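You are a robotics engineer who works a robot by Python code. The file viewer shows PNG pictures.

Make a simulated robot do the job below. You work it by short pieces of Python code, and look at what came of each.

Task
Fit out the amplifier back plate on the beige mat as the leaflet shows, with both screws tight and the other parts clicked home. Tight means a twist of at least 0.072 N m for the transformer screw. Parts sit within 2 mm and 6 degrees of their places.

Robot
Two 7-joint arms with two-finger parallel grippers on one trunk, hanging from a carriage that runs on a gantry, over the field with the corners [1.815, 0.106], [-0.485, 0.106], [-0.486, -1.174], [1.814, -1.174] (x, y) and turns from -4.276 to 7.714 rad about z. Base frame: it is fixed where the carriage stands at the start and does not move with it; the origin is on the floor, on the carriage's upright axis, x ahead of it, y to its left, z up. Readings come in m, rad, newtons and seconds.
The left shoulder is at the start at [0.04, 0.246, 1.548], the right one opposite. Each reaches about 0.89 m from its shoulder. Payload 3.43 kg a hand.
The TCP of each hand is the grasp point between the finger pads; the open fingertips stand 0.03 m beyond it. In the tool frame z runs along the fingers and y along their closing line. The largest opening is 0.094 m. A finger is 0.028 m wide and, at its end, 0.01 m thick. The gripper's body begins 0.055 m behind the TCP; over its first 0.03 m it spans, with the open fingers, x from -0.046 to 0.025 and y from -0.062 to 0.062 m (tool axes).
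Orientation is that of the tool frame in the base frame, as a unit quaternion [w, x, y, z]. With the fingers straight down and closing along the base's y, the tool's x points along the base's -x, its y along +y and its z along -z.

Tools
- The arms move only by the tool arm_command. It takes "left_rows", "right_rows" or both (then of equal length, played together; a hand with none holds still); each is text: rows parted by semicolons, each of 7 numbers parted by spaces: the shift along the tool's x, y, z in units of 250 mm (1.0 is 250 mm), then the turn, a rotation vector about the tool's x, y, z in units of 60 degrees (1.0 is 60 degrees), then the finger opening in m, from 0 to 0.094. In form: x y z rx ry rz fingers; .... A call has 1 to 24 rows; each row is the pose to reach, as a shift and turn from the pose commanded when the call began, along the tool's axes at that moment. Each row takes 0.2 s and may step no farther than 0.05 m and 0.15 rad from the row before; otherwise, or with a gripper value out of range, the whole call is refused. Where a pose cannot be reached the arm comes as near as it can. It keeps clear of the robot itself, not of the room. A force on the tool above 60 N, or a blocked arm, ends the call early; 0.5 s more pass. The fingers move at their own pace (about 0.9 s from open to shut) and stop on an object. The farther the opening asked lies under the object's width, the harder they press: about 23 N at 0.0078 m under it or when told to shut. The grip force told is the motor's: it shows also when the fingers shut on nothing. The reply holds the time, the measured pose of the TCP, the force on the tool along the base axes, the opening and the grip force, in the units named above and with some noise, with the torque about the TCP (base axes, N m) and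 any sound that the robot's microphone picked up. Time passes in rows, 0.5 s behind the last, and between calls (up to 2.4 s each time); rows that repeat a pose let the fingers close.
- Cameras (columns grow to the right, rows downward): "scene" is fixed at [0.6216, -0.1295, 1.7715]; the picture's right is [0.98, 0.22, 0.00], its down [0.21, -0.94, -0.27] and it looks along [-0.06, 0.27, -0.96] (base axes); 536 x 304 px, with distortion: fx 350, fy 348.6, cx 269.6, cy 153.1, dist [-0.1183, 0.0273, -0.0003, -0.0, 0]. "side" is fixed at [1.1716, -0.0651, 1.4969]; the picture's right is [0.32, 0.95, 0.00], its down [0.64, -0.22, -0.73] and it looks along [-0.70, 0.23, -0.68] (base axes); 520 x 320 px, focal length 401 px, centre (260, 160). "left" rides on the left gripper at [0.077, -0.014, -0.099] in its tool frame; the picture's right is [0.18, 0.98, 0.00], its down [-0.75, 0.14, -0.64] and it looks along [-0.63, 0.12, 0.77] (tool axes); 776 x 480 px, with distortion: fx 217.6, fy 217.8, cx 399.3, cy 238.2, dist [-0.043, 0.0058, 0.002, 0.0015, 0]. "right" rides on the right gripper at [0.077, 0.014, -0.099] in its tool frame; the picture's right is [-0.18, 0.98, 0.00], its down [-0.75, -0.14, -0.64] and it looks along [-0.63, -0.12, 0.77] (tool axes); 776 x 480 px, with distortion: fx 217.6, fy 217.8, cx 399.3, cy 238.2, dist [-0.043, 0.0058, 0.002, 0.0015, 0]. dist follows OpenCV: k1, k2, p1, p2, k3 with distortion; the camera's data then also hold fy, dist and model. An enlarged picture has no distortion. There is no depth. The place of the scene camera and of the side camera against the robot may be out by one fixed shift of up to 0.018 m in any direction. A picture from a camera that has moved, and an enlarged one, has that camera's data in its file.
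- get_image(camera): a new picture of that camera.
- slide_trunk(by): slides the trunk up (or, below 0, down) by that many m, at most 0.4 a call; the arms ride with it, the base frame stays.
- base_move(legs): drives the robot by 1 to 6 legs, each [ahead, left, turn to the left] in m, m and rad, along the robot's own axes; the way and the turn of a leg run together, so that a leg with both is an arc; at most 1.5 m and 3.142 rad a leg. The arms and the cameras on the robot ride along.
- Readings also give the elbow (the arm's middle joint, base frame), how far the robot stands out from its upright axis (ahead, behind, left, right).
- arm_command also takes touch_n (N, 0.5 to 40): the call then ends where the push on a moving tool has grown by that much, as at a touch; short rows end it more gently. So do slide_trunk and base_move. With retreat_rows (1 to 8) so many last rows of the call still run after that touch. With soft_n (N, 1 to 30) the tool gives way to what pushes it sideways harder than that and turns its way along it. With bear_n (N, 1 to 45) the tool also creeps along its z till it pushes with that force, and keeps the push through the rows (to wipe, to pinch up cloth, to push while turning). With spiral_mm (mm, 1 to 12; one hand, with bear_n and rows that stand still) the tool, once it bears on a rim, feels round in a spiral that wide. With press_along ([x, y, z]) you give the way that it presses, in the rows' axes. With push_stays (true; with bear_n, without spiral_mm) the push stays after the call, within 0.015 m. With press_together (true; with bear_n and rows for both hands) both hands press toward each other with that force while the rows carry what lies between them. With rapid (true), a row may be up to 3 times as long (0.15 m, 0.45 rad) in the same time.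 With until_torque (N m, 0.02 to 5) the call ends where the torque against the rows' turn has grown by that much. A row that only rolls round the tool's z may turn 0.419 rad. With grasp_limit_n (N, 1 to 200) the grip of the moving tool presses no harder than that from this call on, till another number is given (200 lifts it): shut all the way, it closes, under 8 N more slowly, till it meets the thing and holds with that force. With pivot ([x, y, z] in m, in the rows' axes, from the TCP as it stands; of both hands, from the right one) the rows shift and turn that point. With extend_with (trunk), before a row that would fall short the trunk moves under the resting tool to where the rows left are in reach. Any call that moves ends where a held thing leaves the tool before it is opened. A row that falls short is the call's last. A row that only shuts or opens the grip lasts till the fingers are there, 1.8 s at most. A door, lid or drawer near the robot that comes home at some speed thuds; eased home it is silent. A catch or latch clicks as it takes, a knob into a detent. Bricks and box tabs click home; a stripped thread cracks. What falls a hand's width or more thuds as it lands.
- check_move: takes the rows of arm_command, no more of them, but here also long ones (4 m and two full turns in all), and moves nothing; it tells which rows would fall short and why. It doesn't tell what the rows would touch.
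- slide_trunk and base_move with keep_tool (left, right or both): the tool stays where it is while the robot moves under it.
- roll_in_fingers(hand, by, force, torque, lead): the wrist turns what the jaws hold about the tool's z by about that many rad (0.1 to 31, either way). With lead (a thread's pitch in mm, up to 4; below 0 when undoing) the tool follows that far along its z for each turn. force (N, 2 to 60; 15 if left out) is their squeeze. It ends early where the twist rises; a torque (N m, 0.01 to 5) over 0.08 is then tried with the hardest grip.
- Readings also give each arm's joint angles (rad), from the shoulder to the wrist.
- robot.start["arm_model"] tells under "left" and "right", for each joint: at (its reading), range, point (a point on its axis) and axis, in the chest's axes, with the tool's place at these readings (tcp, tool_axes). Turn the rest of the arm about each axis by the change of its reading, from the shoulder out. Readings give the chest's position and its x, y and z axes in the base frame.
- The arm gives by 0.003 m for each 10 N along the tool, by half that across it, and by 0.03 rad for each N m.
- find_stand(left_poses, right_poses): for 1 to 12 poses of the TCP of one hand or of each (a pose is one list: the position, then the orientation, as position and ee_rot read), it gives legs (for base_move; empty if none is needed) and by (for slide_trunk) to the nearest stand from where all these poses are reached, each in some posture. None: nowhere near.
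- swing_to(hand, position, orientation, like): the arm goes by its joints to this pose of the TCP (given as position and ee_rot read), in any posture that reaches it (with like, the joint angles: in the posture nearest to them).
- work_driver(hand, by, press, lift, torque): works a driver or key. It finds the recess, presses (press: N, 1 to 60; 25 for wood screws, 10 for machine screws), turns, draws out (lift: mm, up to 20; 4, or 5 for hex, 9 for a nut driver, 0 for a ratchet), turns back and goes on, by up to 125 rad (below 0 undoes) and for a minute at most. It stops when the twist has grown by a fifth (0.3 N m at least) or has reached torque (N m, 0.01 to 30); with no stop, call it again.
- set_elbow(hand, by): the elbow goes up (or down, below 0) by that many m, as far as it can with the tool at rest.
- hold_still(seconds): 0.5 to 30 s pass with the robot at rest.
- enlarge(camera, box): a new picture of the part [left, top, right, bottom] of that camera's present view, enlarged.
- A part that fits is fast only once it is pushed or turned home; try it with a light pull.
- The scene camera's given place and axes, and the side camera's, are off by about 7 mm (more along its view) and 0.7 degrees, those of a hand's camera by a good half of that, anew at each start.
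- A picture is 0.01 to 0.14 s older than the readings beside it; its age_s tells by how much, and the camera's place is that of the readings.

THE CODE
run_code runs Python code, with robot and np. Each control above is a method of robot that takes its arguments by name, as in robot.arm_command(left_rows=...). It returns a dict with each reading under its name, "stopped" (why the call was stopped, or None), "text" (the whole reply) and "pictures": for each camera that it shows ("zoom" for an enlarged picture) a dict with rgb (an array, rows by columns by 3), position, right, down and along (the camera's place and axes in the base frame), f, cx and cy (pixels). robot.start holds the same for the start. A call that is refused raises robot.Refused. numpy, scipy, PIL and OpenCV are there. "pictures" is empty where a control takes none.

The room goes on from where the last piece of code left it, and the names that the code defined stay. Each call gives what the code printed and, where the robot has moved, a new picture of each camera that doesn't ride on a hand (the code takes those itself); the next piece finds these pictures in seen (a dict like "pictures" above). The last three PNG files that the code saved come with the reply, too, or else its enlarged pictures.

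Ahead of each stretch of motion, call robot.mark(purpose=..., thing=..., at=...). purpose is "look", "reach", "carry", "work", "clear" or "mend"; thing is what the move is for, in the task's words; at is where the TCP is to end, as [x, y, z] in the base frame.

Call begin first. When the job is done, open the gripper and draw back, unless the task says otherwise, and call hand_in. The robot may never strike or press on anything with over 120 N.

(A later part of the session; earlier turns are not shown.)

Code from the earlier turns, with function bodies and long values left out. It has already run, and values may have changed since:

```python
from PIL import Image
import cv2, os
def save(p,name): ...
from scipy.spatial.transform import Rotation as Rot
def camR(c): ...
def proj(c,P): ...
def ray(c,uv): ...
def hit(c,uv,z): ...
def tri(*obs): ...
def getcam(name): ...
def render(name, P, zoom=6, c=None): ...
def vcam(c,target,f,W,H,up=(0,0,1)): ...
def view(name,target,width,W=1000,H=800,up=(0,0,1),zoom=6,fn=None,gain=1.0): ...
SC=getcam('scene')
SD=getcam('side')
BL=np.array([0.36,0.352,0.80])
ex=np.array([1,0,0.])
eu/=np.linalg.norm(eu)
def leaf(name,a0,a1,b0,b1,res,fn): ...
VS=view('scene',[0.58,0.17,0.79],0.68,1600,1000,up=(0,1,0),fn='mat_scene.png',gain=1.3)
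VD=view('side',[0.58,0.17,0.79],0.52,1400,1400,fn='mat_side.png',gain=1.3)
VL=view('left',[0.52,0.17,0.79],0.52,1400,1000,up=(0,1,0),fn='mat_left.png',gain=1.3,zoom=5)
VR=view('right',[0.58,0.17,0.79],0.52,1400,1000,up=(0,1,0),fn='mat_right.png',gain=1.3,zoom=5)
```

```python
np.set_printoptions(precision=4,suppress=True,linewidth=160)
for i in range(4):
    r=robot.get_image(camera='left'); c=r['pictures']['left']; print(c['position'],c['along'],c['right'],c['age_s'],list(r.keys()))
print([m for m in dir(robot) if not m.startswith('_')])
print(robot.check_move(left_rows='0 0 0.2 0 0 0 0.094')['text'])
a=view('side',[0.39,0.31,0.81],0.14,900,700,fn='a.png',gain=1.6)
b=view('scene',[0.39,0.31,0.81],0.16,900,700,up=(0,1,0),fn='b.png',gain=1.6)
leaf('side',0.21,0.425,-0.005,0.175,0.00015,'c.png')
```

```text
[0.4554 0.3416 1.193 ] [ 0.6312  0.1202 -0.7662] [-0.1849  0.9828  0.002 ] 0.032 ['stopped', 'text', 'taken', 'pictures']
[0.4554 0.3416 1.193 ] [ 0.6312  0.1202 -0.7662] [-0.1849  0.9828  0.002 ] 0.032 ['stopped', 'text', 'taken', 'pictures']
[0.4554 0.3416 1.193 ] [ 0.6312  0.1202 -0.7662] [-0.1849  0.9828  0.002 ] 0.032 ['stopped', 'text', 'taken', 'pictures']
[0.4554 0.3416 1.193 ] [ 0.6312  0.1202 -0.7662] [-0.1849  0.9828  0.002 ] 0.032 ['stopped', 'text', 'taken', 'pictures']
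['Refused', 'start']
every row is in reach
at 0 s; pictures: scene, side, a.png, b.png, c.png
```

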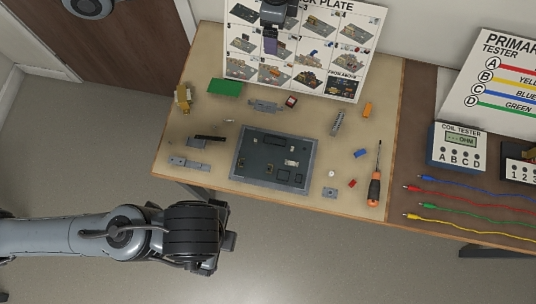

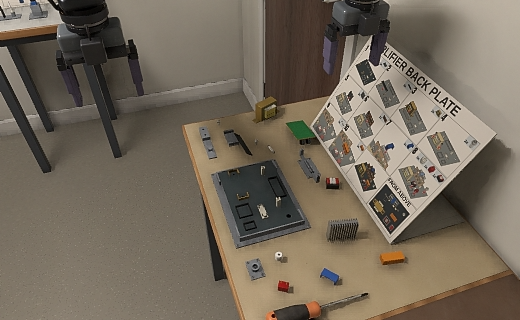

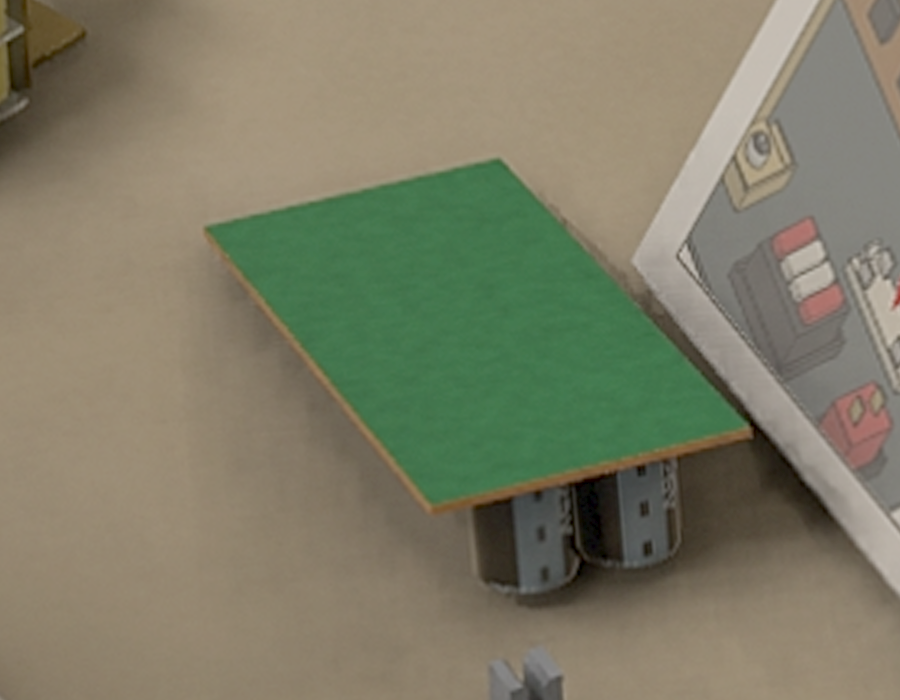

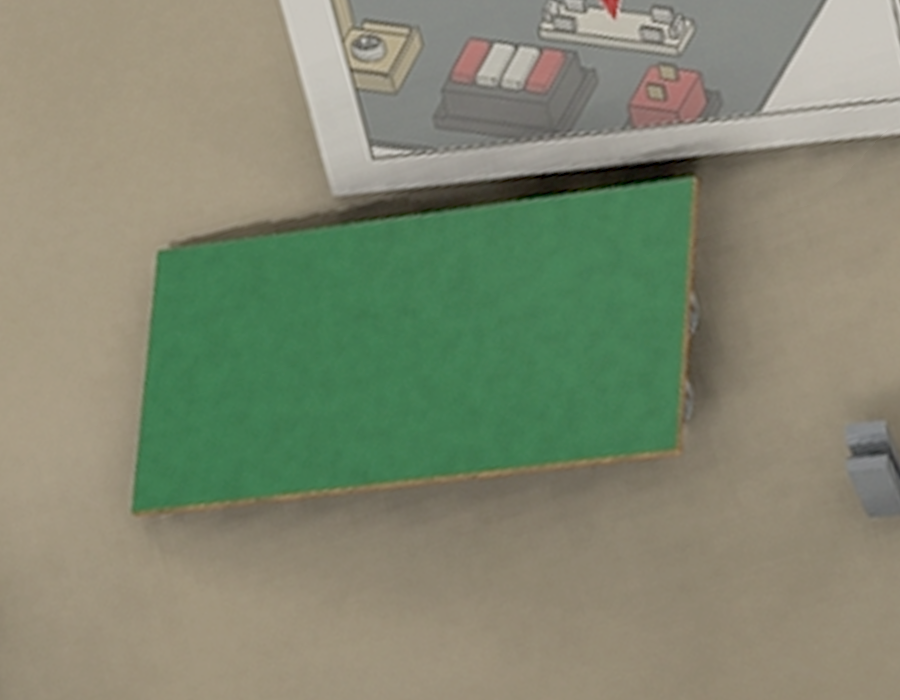

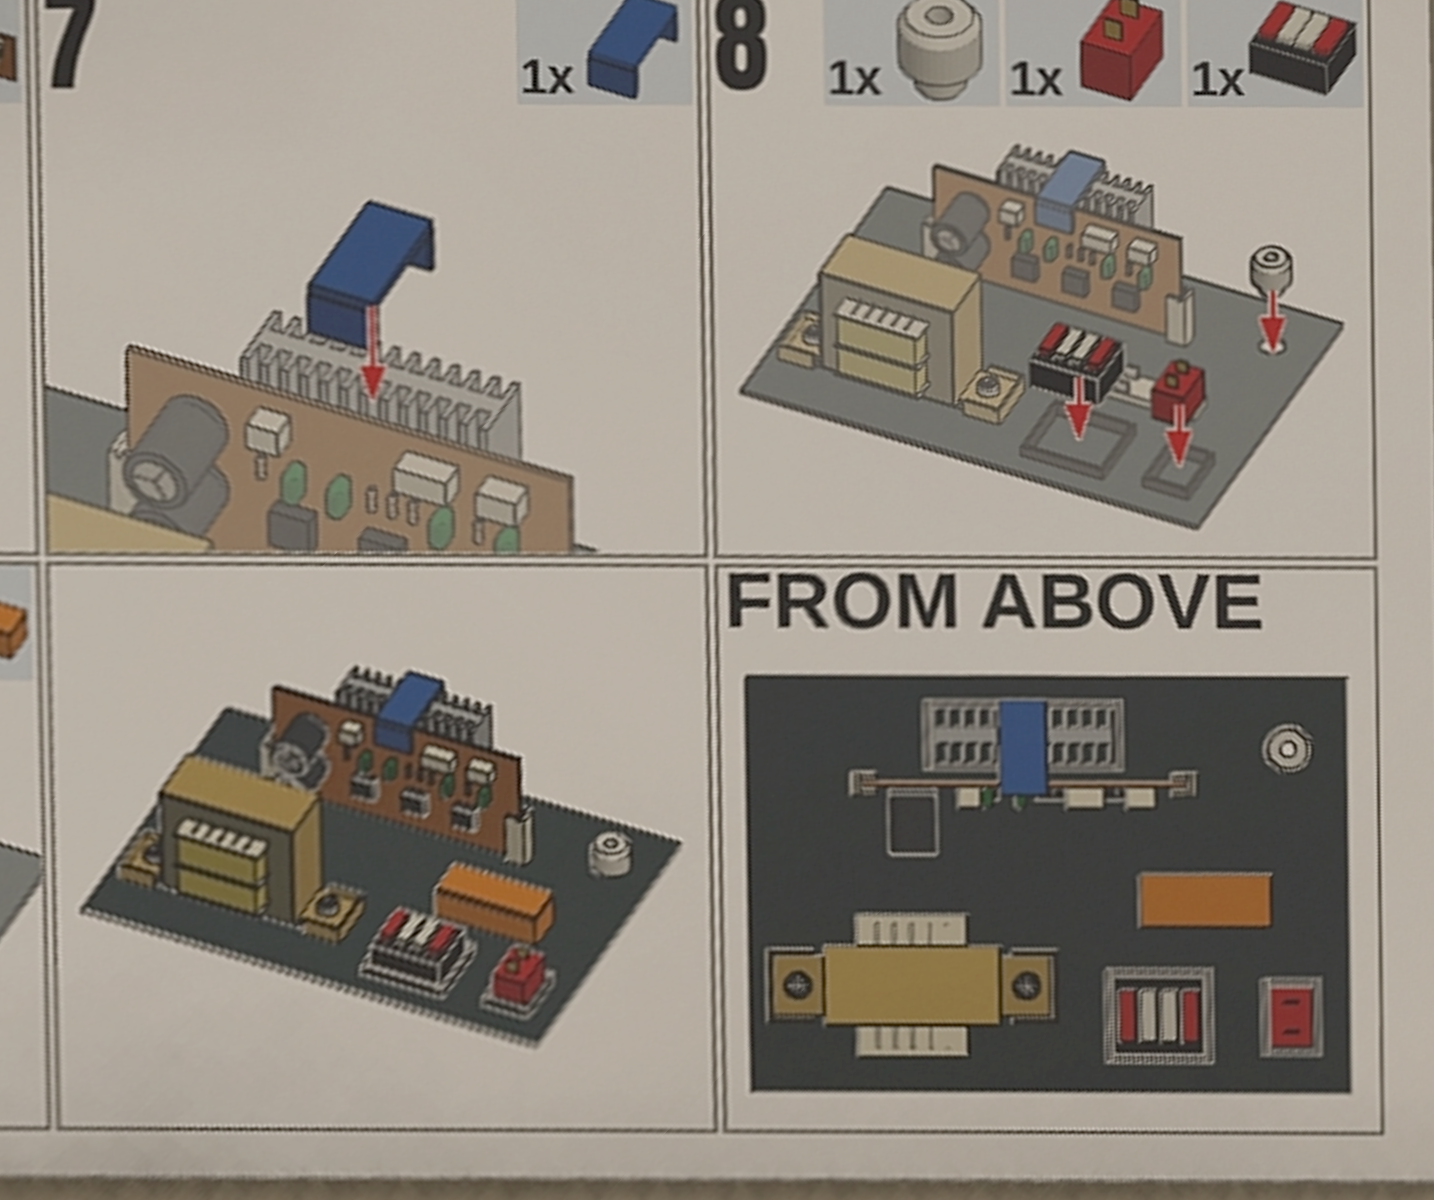

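```python
from scipy.optimize import least_squares
CAL={n:np.zeros(6) for n in('scene','side','left','right')}
SHOTS=[]; FEAT={}
class Shot:
    def __init__(s,name,keep=True):
        s.name=name; s.c=getcam(name); s.tiles=[]; s.obs={}; s.d=np.zeros(6); s.live=True
        U,_,Vt=np.linalg.svd(camR(s.c)); s.R0=U@Vt; s.p0=np.array(s.c['position'],float)
        if keep: SHOTS.append(s)
        LIVE.append(s)
    def pose(s,cal=None,d=None):
        x=(CAL[s.name] if cal is None else cal)+(s.d if d is None else d)
        return Rot.from_rotvec(x[:3]).as_matrix()@s.R0, s.p0+s.R0.T@x[3:]
    def cam(s,t=None):
        R,p=s.pose(); c=dict(t if t is not None else s.c); c.update(position=p,right=R[0],down=R[1],along=R[2]); return c
    def score(s,t,Pf):
        zu=proj(s.cam(t),Pf); zh,zw=t['rgb'].shape[:2]
        return np.maximum(abs(zu[:,0]-(zw-1)/2)/((zw-1)/2),abs(zu[:,1]-(zh-1)/2)/((zh-1)/2)),zu
    def inview(s,Pf,m=0):
        c=s.cam(); h,w=s.c['rgb'].shape[:2]; uv=proj(c,Pf); q=(np.atleast_2d(Pf)-c['position'])@camR(c).T
        return (q[:,2]>0.005)&(np.hypot(q[:,0],q[:,1])<2.6*q[:,2])&(uv[:,0]>=m)&(uv[:,0]<w-m)&(uv[:,1]>=m)&(uv[:,1]<h-m),uv
    def cover(s,Pf,zoom=6):
        if not s.live: return
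        h,w=s.c['rgb'].shape[:2]; need,uv=s.inview(Pf,1)
        for t in s.tiles:
            if t['zoom']>=zoom*0.9: need&=~(s.score(t,Pf)[0]<0.96)
        tw,th=w/zoom,h/zoom; n=0
        while need.any() and n<60:
            n+=1; U=uv[need]; i0=np.argmin(U[:,1]); band=U[U[:,1]<U[i0,1]+th*0.8]; k=np.argmin(band[:,0]); grp=band[band[:,0]<band[k,0]+tw*0.8]
            cu,cv_=(grp.min(0)+grp.max(0))/2
            l=int(np.clip(cu-tw/2,0,w-tw)); t=int(np.clip(cv_-th/2,0,h-th))
            z=robot.enlarge(camera=s.name,box=[l,t,int(l+tw),int(t+th)])['pictures']['zoom']; z['zoom']=zoom; s.tiles.append(z)
            need&=~(s.score(z,Pf)[0]<0.96); need&=~(np.abs(uv-band[k]).sum(1)<1e-9)
    def sample(s,P,zoom=6):
        H,W=P.shape[:2]; Pf=P.reshape(-1,3)
        ii=np.unique(np.linspace(0,H-1,25).astype(int)); jj=np.unique(np.linspace(0,W-1,25).astype(int))
        if zoom>1: s.cover(P[np.ix_(ii,jj)].reshape(-1,3),zoom)
        ok,uv=s.inview(Pf); f=lambda a:a.reshape(H,W).astype(np.float32)
        out=cv2.remap(s.c['rgb'],f(uv[:,0]),f(uv[:,1]),cv2.INTER_CUBIC); out[~ok.reshape(H,W)]=0
        best=np.full(H*W,99.0); sub=P[np.ix_(ii,jj)].reshape(-1,3)
        for t in s.tiles:
            if not (s.score(t,sub)[0]<1.1).any(): continue
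            sc,zu=s.score(t,Pf); m=(sc<0.995)&(sc-t['zoom']<best)&ok; best[m]=sc[m]-t['zoom']
            if m.any():
                im=cv2.remap(t['rgb'],f(zu[:,0]),f(zu[:,1]),cv2.INTER_CUBIC); out[m.reshape(H,W)]=im[m.reshape(H,W)]
        return out
    def ortho(s,c,w,h,res,ex=(1,0,0),ey=(0,1,0),zoom=6):
        nx=int(round(w/res/2)); ny=int(round(h/res/2))
        aa,bb=np.meshgrid(np.arange(-nx,nx+1)*res,-np.arange(-ny,ny+1)*res)
        return s.sample(np.asarray(c,float)+aa[...,None]*np.asarray(ex,float)+bb[...,None]*np.asarray(ey,float),zoom)
    def view(s,target,width,W=900,H=700,up=(0,0,1),zoom=None,fn=None,gain=1.3):
        c=s.cam(); D=np.linalg.norm(np.asarray(target)-c['position']); v=vcam(c,target,W*D/width,W,H,up)
        if zoom is None: zoom=float(np.clip(v['f']/c['f'],1.2,6))
        uu,vv=np.meshgrid(np.arange(W),np.arange(H)); d=ray(v,np.c_[uu.ravel(),vv.ravel()])
        v['rgb']=gam(s.sample((v['position']+d).reshape(H,W,3),zoom),gain); v['shot']=s; v['Rs']=camR(c)
        if fn: save(v,fn)
        return v
    def addobs_dir(s,k,d,R=None):
        q=(s.pose()[0] if R is None else R)@d; s.obs[k]=q/np.linalg.norm(q)
LIVE=[]
def gam(im,g): return (255*(im/255.)**(1/g)).astype(np.uint8)
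def recal(v):
    # the same virtual view, under the present calibration
    R,p=v['shot'].pose(); M=camR(v)@v['Rs'].T@R; w=dict(v); w.update(position=p,right=M[0],down=M[1],along=M[2],Rs=R); return w
S0,D0,Ls0,Rs0=[Shot(n) for n in('scene','side','left','right')]
pk={'S':dict(j_bl=(531,417),j_br=(1051,406),j_fl=(520,793),j_fr=(1066,784),hL=(586,674),hR=(771,670),hG=(981,478),s_bl=(586,225),s_br=(718,222),s_fl=(585,280),s_fr=(718,277),g_bl=(1180,714),g_br=(1264,713),g_fl=(1182,763),g_fr=(1266,762),b_l=(96,758),b_r=(159,757)),
'D':dict(j_bl=(687,466),j_br=(918,871),j_fl=(298,573),j_fr=(479,1012),hL=(433,566),hR=(497,704),hG=(793,815),s_bl=(911,447),s_br=(972,540),s_fl=(852,463),s_fr=(912,557),g_bl=(606,1098),g_br=(643,1183),g_fl=(547,1117),g_fr=(584,1203),b_l=(221,280),b_r=(236,317)),
'L':dict(j_bl=(559,378),j_fl=(578,759),hL=(644,667),hR=(834,652),hG=(1067,451),s_bl=(614,115),s_br=(785,112),s_fl=(616,195),s_fr=(783,191),g_bl=(1197,645),g_br=(1270,639),g_fl=(1190,683),g_fr=(1262,677)),
'R':dict(j_bl=(417,350),j_fl=(359,767),hL=(466,627),hR=(690,659),hG=(911,500),s_bl=(495,189),s_br=(632,219),s_fl=(490,237),s_fr=(631,266))}
for key,v,s in(('S',VS,S0),('D',VD,D0),('L',VL,Ls0),('R',VR,Rs0)):
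    v['shot']=s; v['Rs']=s.R0
    for k,uv in pk[key].items(): s.addobs_dir(k,ray(v,uv)[0])
for k in pk['S']: FEAT[k]=tri((VS,pk['S'][k]),(VD,pk['D'][k]))[0]
SIG=dict(t=0.0005,r=0.0015)
EXTRA=[]
def BA(verbose=True):
    names=list(CAL); sh=[s for s in SHOTS if s.obs]; hs=[s for s in sh if s.name in('left','right')]
    fk=[k for k in FEAT if sum(k in s.obs for s in sh)>=2]; fi={k:i for i,k in enumerate(fk)}
    x0=np.r_[np.concatenate([CAL[n] for n in names]),np.concatenate([s.d for s in hs]),np.concatenate([FEAT[k] for k in fk])]
    pre=[(s,[fi[k] for k in s.obs if k in fi],np.array([s.obs[k] for k in s.obs if k in fi])) for s in sh]
    def un(x): return {n:x[6*i:6*i+6] for i,n in enumerate(names)},{id(s):x[24+6*i:30+6*i] for i,s in enumerate(hs)},x[24+6*len(hs):].reshape(-1,3)
    def res(x,det=False):
        cal,dd,F=un(x); out=[]; D=[]
        for s,idx,O in pre:
            R,p=s.pose(cal[s.name],dd.get(id(s),np.zeros(6))); q=(F[idx]-p)@R.T; n=np.linalg.norm(q,axis=1)[:,None]
            e=q-O*n; sg=0.00012+n*(0.00015 if s.name in('scene','side') else 0.0003); out.append((e/sg).ravel()); D.append(np.linalg.norm(e,axis=1)*1000)
        if det: return D
        out=[np.sign(o)*np.sqrt(2*1.5**2*(np.sqrt(1+(o/1.5)**2)-1)) for o in out]
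        for n in names:
            out.append(cal[n]/(np.array([.012]*3+[.015]*3) if n in('scene','side') else np.array([.005]*3+[.003,.003,.004])))
        for s in hs: out.append(dd[id(s)]/np.array([SIG['r']]*3+[SIG['t']]*3))
        for e in EXTRA: out.append(e(cal,dd,F,fi))
        return np.concatenate(out)
    sol=least_squares(res,x0,x_scale=0.001,method='lm' ,max_nfev=20*len(x0))
    cal,dd,F=un(sol.x); sd=np.sqrt(np.diag(np.linalg.inv(sol.jac.T@sol.jac)))
    for n in names: CAL[n]=cal[n].copy()
    for s in hs: s.d=dd[id(s)].copy()
    for k in fk: FEAT[k]=F[fi[k]].copy()
    if verbose:
        for i,n in enumerate(names): print(n,np.round(CAL[n]*1000,1),'+-',np.round(sd[6*i:6*i+6]*1000,1))
        for (s,idx,O),e in zip(pre,res(sol.x,True)):
            print(SHOTS.index(s),s.name,len(idx),'rms %.2f max %.2f'%(np.sqrt((e**2).mean()),e.max()),fk[idx[int(e.argmax())]],np.round(s.d*1000,1))
        print('hL',FEAT['hL'],'+-',np.round(sd[24+6*len(hs)+3*fi['hL']:][:3]*1000,2),'hR',FEAT['hR'],'hG',FEAT['hG'])
BA()
for k in FEAT: print(k,FEAT[k])
```

```text
scene [-1.9 -3.  -8.3  3.1 -1.7 12.5] +- [4.8 6.  3.4 6.2 4.7 5.5]
side [ 5.   2.  -1.5  8.6  3.9 -2.5] +- [4.2 4.  3.8 4.2 5.4 6.6]
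left [ 0.7  3.3  0.1  0.   1.3 -3.3] +- [4.1 3.9 3.6 2.8 2.4 2.9]
right [-1.4 -1.9  1.9 -0.5 -1.2  2.3] +- [3.8 3.8 3.4 2.7 2.4 2.9]
0 scene 17 rms 0.20 max 0.48 hL [0. 0. 0. 0. 0. 0.]
1 side 17 rms 0.16 max 0.36 hR [0. 0. 0. 0. 0. 0.]
2 left 13 rms 0.22 max 0.44 g_fl [ 0.1  0.3  0.   0.   0.  -0.1]
3 right 9 rms 0.11 max 0.15 s_br [-0.1 -0.2  0.2 -0.  -0.   0. ]
hL [0.4966 0.1003 0.796 ] +- [2.83 2.53 4.82] hR [0.5728 0.1002 0.7962] hG [0.6612 0.1804 0.7965]
j_bl [0.4697 0.2157 0.7853]
j_br [0.6922 0.2154 0.7849]
j_fl [0.4695 0.0531 0.785 ]
j_fr [0.6919 0.0533 0.7848]
hL [0.4966 0.1003 0.796 ]
hR [0.5728 0.1002 0.7962]
hG [0.6612 0.1804 0.7965]
s_bl [0.492  0.3049 0.7842]
s_br [0.5499 0.3048 0.7842]
s_fl [0.4919 0.2788 0.7842]
s_fr [0.55   0.2787 0.7845]
g_bl [0.7394 0.0812 0.7845]
g_br [0.7736 0.0811 0.7846]
g_fl [0.7392 0.0612 0.7842]
g_fr [0.7734 0.0612 0.7843]
b_l [0.2952 0.0688 0.7938]
b_r [0.3213 0.0687 0.7936]
at 0 s; pictures: none, as the robot has not moved
```

```python
gx,gy,gz=np.meshgrid(np.arange(0.23,0.95,0.01),np.arange(0.0,0.42,0.01),[0.78,0.84])
G=np.c_[gx.ravel(),gy.ravel(),gz.ravel()]
for s in(S0,D0,Ls0,Rs0): s.cover(G,6); print(len(s.tiles))
def lab(im,t,col=(255,255,0)):
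    im=np.ascontiguousarray(im); cv2.putText(im,t,(3,14),cv2.FONT_HERSHEY_SIMPLEX,0.5,col,1,cv2.LINE_AA); return im
def sheet(ims,cols,fn):
    h=max(i.shape[0] for i in ims); w=max(i.shape[1] for i in ims); rows=-(-len(ims)//cols)
    out=np.zeros((rows*h,cols*w,3),np.uint8)
    for i,m in enumerate(ims): out[i//cols*h:i//cols*h+m.shape[0],i%cols*w:i%cols*w+m.shape[1]]=m
    Image.fromarray(out).save(fn)
class Multi:
    # several views in one sheet; picks are given in sheet pixels
    def __init__(m,specs,fn,W=700,H=600,cols=2,gain=1.4,draw=None):
        m.W,m.H,m.cols=W,H,cols; m.v=[]
        for sp in specs:
            s,t,w=sp[:3]; up=sp[3] if len(sp)>3 else ((0,1,0) if s.name=='scene' else (0,0,1))
            m.v.append(s.view(t,w,W,H,up=up,gain=gain))
        m.show(fn,draw)
    def show(m,fn,draw=None):
        ims=[]
        for v in m.v:
            im=np.ascontiguousarray(v['rgb'].copy()); c=recal(v)
            for j,L in enumerate(draw or []):
                col=[(0,255,0),(255,0,255),(0,255,255),(255,255,0),(255,80,0)][j%5]
                for pl in L:
                    pl=np.atleast_2d(pl); uv=proj(c,pl)
                    if np.abs(uv).max()>2e4 or ((pl-c['position'])@c['along']).min()<=0: continue
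                    if len(uv)==1: cv2.drawMarker(im,tuple(int(round(a)) for a in uv[0]),col,cv2.MARKER_CROSS,9,1)
                    else: cv2.polylines(im,[np.round(uv*16).astype(np.int32)],False,col,1,cv2.LINE_AA,4)
            ims.append(im)
        sheet(ims,m.cols,fn)
    def ob(m,uv):
        i=int(uv[1]//m.H)*m.cols+int(uv[0]//m.W); return recal(m.v[i]),(uv[0]%m.W,uv[1]%m.H)
    def tri(m,*uvs): return tri(*[m.ob(u) for u in uvs])
    def hit(m,uv,z): return hit(*m.ob(uv),z)[0]
    def hitp(m,uv,p,n):
        c,u=m.ob(uv); d=ray(c,u)[0]; return c['position']+d*((np.asarray(p)-c['position'])@np.asarray(n))/(d@np.asarray(n))
M1=Multi([(S0,[0.385,0.15,0.785],0.11),(D0,[0.385,0.15,0.785],0.11),(S0,[0.275,0.255,0.80],0.12),(D0,[0.275,0.255,0.80],0.12)],'a.png')
M2=Multi([(S0,[0.89,0.16,0.79],0.2),(D0,[0.89,0.16,0.79],0.2,(0,1,0))],'b.png',W=750,H=900)
M3=Multi([(S0,[0.39,0.31,0.80],0.12),(D0,[0.39,0.31,0.80],0.12),(S0,[0.745,0.275,0.80],0.10),(D0,[0.745,0.275,0.80],0.10)],'c.png')
```

```text
18
39
12
11
at 0 s; pictures: a.png, b.png, c.png
```

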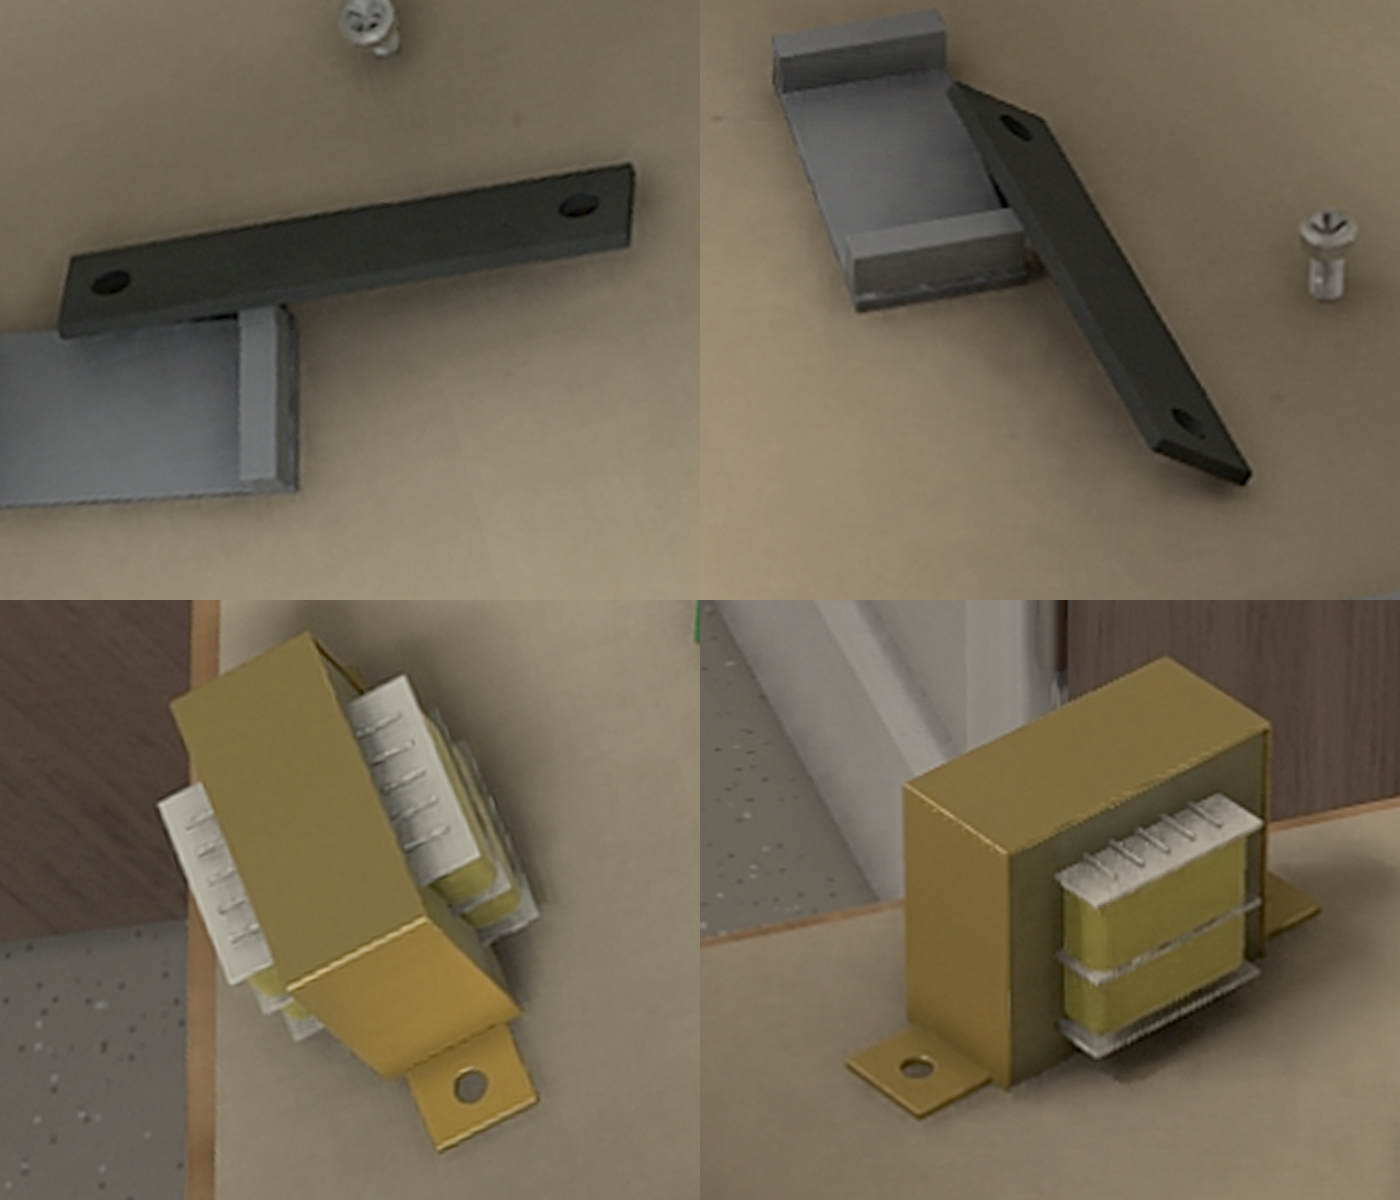

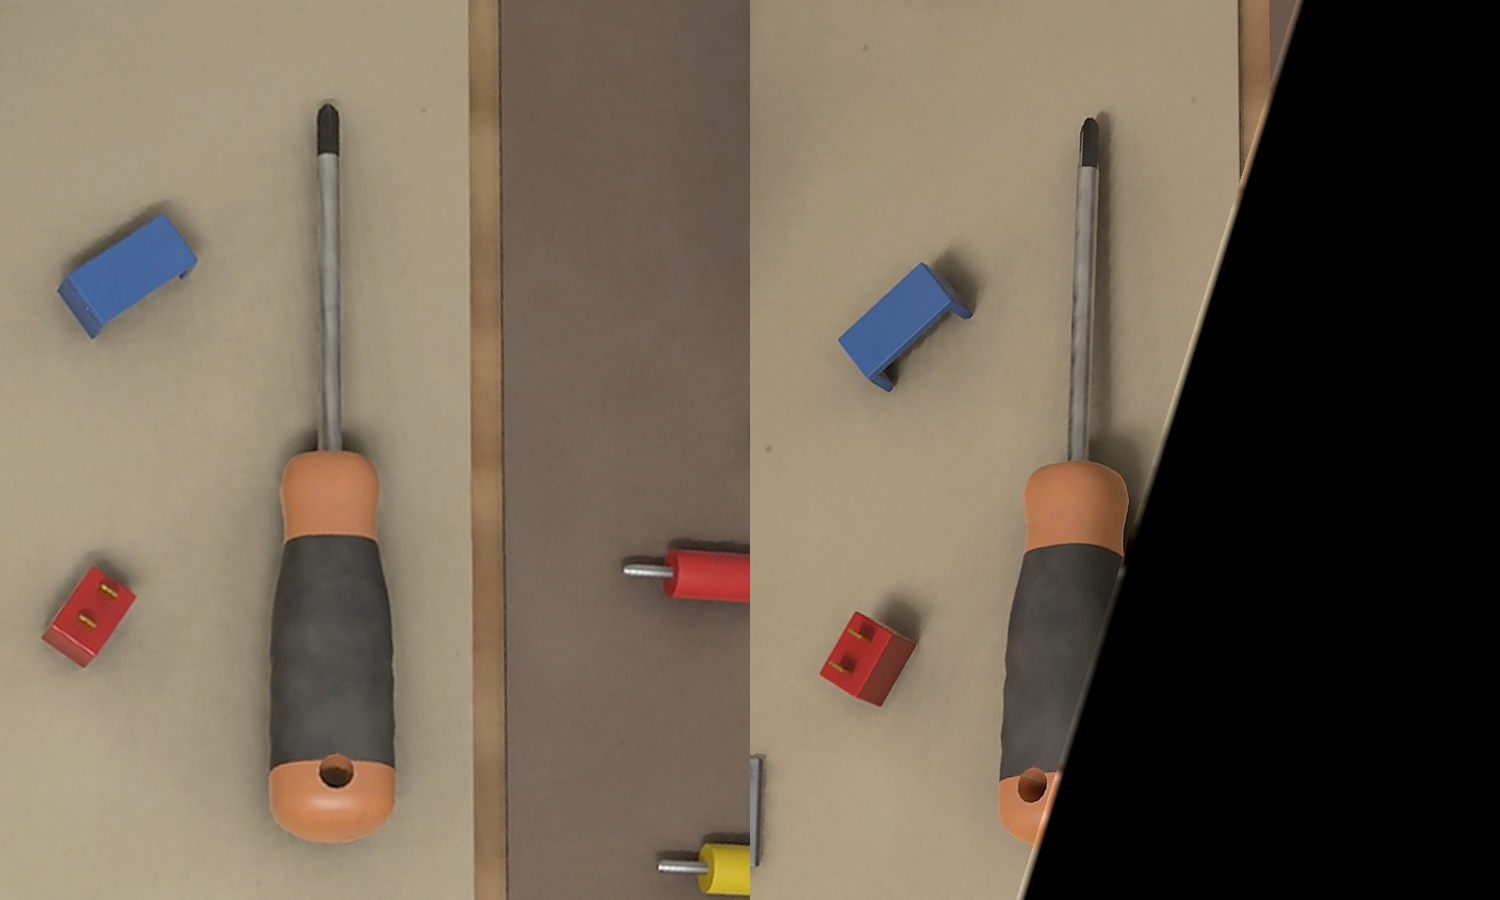

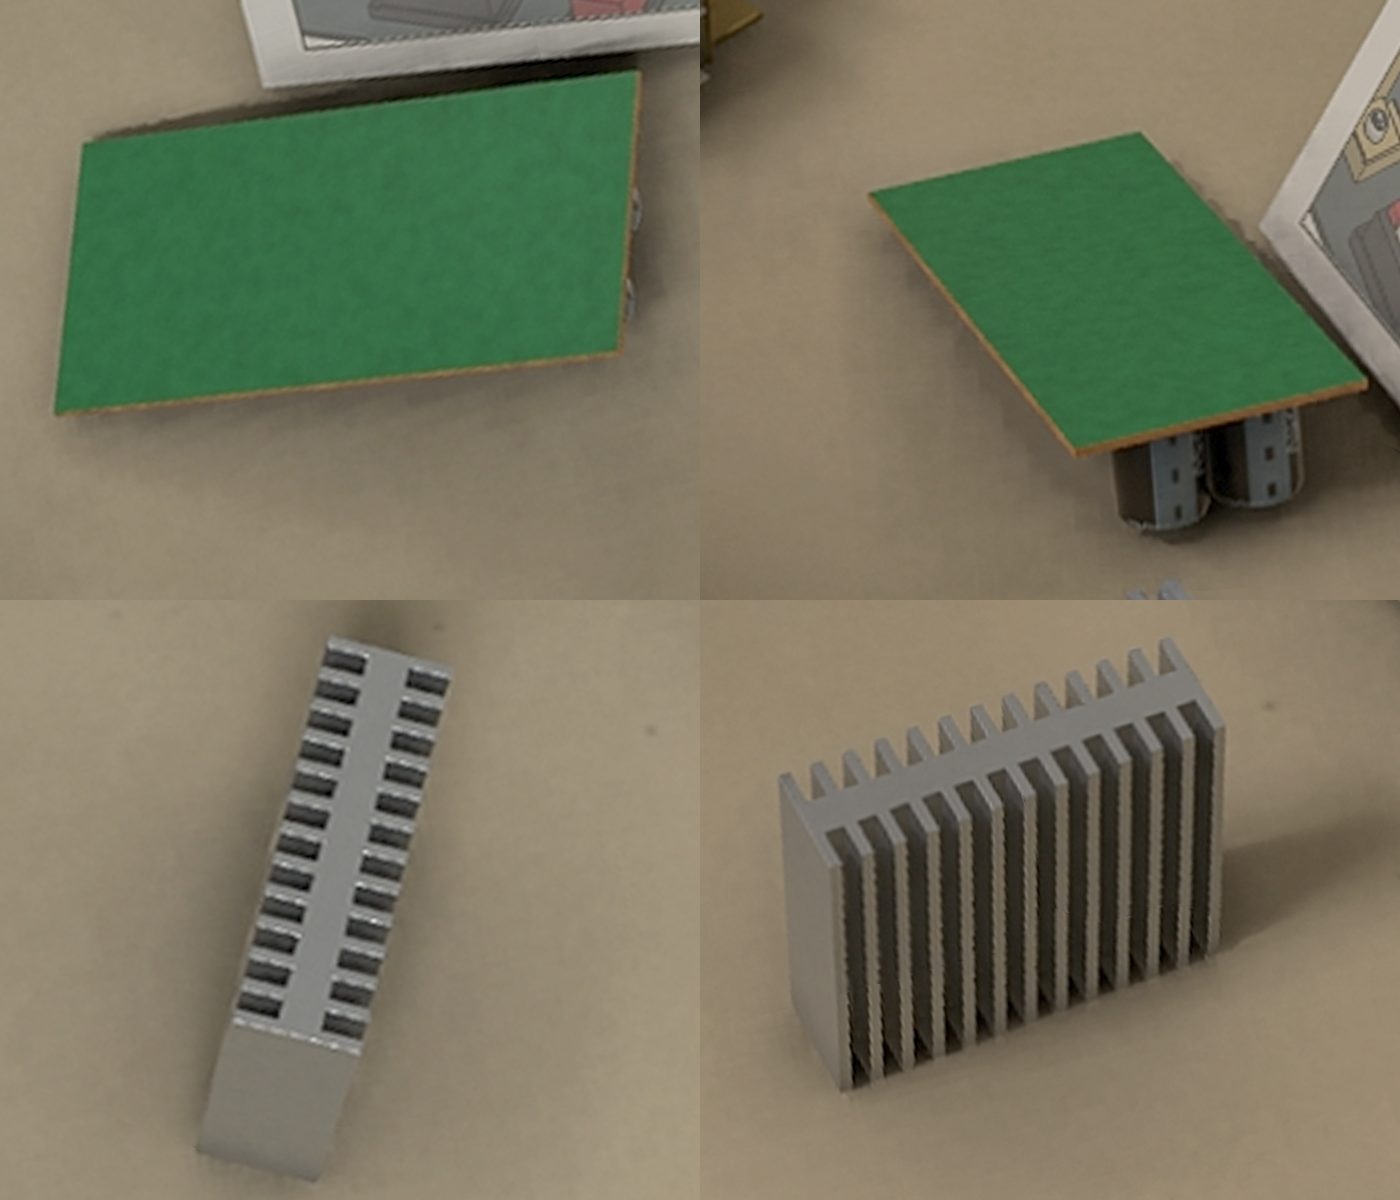

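```python
PICK={}
def pick(m,**kw):
    for k,uvs in kw.items(): PICK[k]=(m,uvs); p,e=m.tri(*uvs); print(k,p,e)
def P(k): m,uvs=PICK[k]; return m.tri(*uvs)[0]
pick(M1,st_h1=[(111,282),(1016,128)],st_h2=[(579,205),(1188,423)],st_fl=[(61,322),(957,83)],st_bl=[(72,257),(1047,121)],st_fr=[(628,230),(1162,437)],st_br=[(632,165),(1251,472)],
 tr_fl=[(287,987),(905,786)],tr_fr=[(424,918),(1008,853)],tr_br=[(308,632),(1270,725)],tr_bl=[(171,702),(1166,657)],tr_h=[(470,1085),(917,1067)],tr_f1=[(440,1147),(847,1060)],tr_f2=[(537,1097),(920,1112)],tr_b=[(523,1014),(1008,1090)],speck1=[(518,119),(1277,397)])
pick(M2,dr_tip=[(328,103),(1090,118)],dr_blk=[(328,153),(1089,167)],dr_hole=[(336,770),(1032,785)],speck2=[(424,110),(1193,100)],cl1=[(163,214),(922,263)],cl2=[(198,259),(953,299)],cl3=[(101,323),(870,377)],cl4=[(67,277),(839,340)],cl5=[(94,337),(889,391)],sw1=[(95,566),(858,612)],sw2=[(135,596),(894,635)],sw3=[(93,650),(858,696)],sw4=[(53,620),(821,673)],sw5=[(85,667),(880,707)])
pick(M3,bd_fl=[(55,411),(869,192)],bd_bl=[(83,143),(1140,131)],bd_br=[(638,71),(1364,379)],bd_fr=[(618,349),(1076,449)],hs1=[(330,636),(1168,638)],hs2=[(452,667),(1225,725)],hs3=[(359,1053),(832,866)],hs4=[(233,1022),(779,777)],hs5=[(317,1182),(843,1092)],speck3=[(650,731),(1270,706)],leafc=[(264,87),(1259,229)])
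n=np.linalg.norm
print('strip',n(P('st_h1')-P('st_h2')),n(P('st_fl')-P('st_fr')),n(P('st_fl')-P('st_bl')))
print('tr',n(P('tr_fl')-P('tr_fr')),n(P('tr_fl')-P('tr_bl')),n(P('tr_f1')-P('tr_f2')))
print('bd',n(P('bd_fl')-P('bd_fr')),n(P('bd_fl')-P('bd_bl')))
print('hs',n(P('hs1')-P('hs2')),n(P('hs2')-P('hs3')))
zt=P('speck1')[2]
print('table edge',hit(recal(VS),[(100,878),(100,884),(1500,856),(1500,864),(30,150),(8,500)],zt))
```

```text
st_h1 [0.3471 0.1543 0.7889] [0.0, 0.0]
st_h2 [0.4227 0.1619 0.789 ] [0.1, 0.1]
st_fl [0.3407 0.1464 0.7949] [0.2, 0.2]
st_bl [0.3385 0.1613 0.7819] [0.4, 0.4]
st_fr [0.4317 0.1553 0.7956] [0.1, 0.1]
st_br [0.4301 0.1697 0.7835] [0.3, 0.3]
tr_fl [0.2746 0.2294 0.8295] [0.0, 0.0]
tr_fr [0.2987 0.239  0.8295] [0.4, 0.4]
tr_br [0.2782 0.2931 0.8297] [0.4, 0.4]
tr_bl [0.2536 0.2833 0.8302] [0.3, 0.3]
tr_h [0.2905 0.2255 0.7825] [0.2, 0.2]
tr_f1 [0.2851 0.2148 0.7828] [0.1, 0.1]
tr_f2 [0.3026 0.222  0.7825] [0.2, 0.2]
tr_b [0.2996 0.2384 0.7807] [0.6, 0.6]
speck1 [0.4112 0.1794 0.7804] [0.2, 0.2]
dr_tip [0.8778 0.2588 0.7859] [0.1, 0.1]
dr_blk [0.8777 0.244  0.7863] [0.2, 0.2]
dr_hole [0.8736 0.0679 0.8123] [0.4, 0.4]
speck2 [0.9066 0.2615 0.7808] [0.1, 0.1]
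cl1 [0.8305 0.2197 0.7937] [0.1, 0.1]
cl2 [0.8402 0.2079 0.7937] [0.1, 0.1]
cl3 [0.8145 0.1885 0.7926] [0.1, 0.1]
cl4 [0.805  0.2001 0.7935] [0.1, 0.1]
cl5 [0.8149 0.1878 0.7815] [0.1, 0.1]
sw1 [0.8138 0.1216 0.7948] [0.3, 0.3]
sw2 [0.8245 0.1145 0.7943] [0.3, 0.3]
sw3 [0.8139 0.0991 0.7939] [0.8, 0.8]
sw4 [0.8031 0.1061 0.7951] [0.8, 0.8]
sw5 [0.8143 0.0979 0.7815] [0.3, 0.3]
bd_fl [0.3339 0.3004 0.7871] [0.2, 0.2]
bd_bl [0.338  0.3519 0.787 ] [0.4, 0.4]
bd_br [0.443  0.3428 0.8104] [0.1, 0.1]
bd_fr [0.4385 0.2919 0.8098] [0.1, 0.1]
hs1 [0.7381 0.3013 0.8324] [0.0, 0.0]
hs2 [0.7553 0.2978 0.8322] [0.1, 0.1]
hs3 [0.7422 0.2393 0.8321] [0.2, 0.2]
hs4 [0.7248 0.243  0.8319] [0.1, 0.1]
hs5 [0.7427 0.2392 0.7807] [0.2, 0.2]
speck3 [0.7786 0.2805 0.8656] [5.5, 5.5]
leafc [0.3707 0.3598 0.7852] [0.2, 0.2]
strip 0.07601462114683691 0.09147126572156854 0.019922042525482353
tr 0.02595467970242158 0.05792550279600356 0.018890342967130706
bd 0.10742088937815217 0.05162348786739193
hs 0.017643924425401327 0.059915545919478
table edge [[0.2962 0.0216 0.7804]
 [0.2963 0.0191 0.7804]
 [0.8645 0.022  0.7804]
 [0.8642 0.0188 0.7804]
 [0.2388 0.35   0.7804]
 [0.2434 0.1849 0.7804]]
at 0 s; pictures: none, as the robot has not moved
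```

```python
def q2R(q): return Rot.from_quat([q[1],q[2],q[3],q[0]]).as_matrix()
def R2q(R): q=Rot.from_matrix(R).as_quat(); return [float(q[3]),float(q[0]),float(q[1]),float(q[2])]
def box(c,R,s):
    c=np.asarray(c,float); R=np.asarray(R); h=np.asarray(s)/2
    V=lambda a,b,d:c+R@(h*[a,b,d])
    ring=lambda d:np.array([V(-1,-1,d),V(1,-1,d),V(1,1,d),V(-1,1,d),V(-1,-1,d)])
    return [ring(1),ring(-1)]+[np.array([V(a,b,-1),V(a,b,1)]) for a in(-1,1) for b in(-1,1)]
def fingers(p,R,w,L=0.06):
    return sum([box(p+R@[0,s*(w/2+0.005),0.03-L/2],R,[0.028,0.01,L]) for s in(-1,1)],[])
st=robot.start
pl,Rl=np.array(st['left_position']),q2R(st['left_ee_rot']); pr,Rr=np.array(st['right_position']),q2R(st['right_ee_rot'])
MF=Multi([(S0,pl,0.2),(D0,pl+[0,0,.03],0.2),(S0,pr+[0,0,.08],0.24),(D0,pr+[0,0,.05],0.22)],'a.png',draw=[fingers(pl,Rl,.094)+fingers(pr,Rr,.094),box(pl+Rl@[-.0105,0,-.07],Rl,[.071,.124,.03])+box(pr+Rr@[-.0105,0,-.07],Rr,[.071,.124,.03])])
MG=Multi([(Ls0,pl+Rl@[0,-.047,.02],0.07,(0,0,-1)),(Ls0,pl+Rl@[0,.047,.02],0.07,(0,0,-1)),(Rs0,pr+Rr@[0,-.047,.02],0.07,(0,0,-1)),(Rs0,pr+Rr@[0,.047,.02],0.07,(0,0,-1))],'b.png',gain=1.8,draw=[fingers(pl,Rl,.094)+fingers(pr,Rr,.094)])
```

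```text
at 0 s; pictures: a.png, b.png
```

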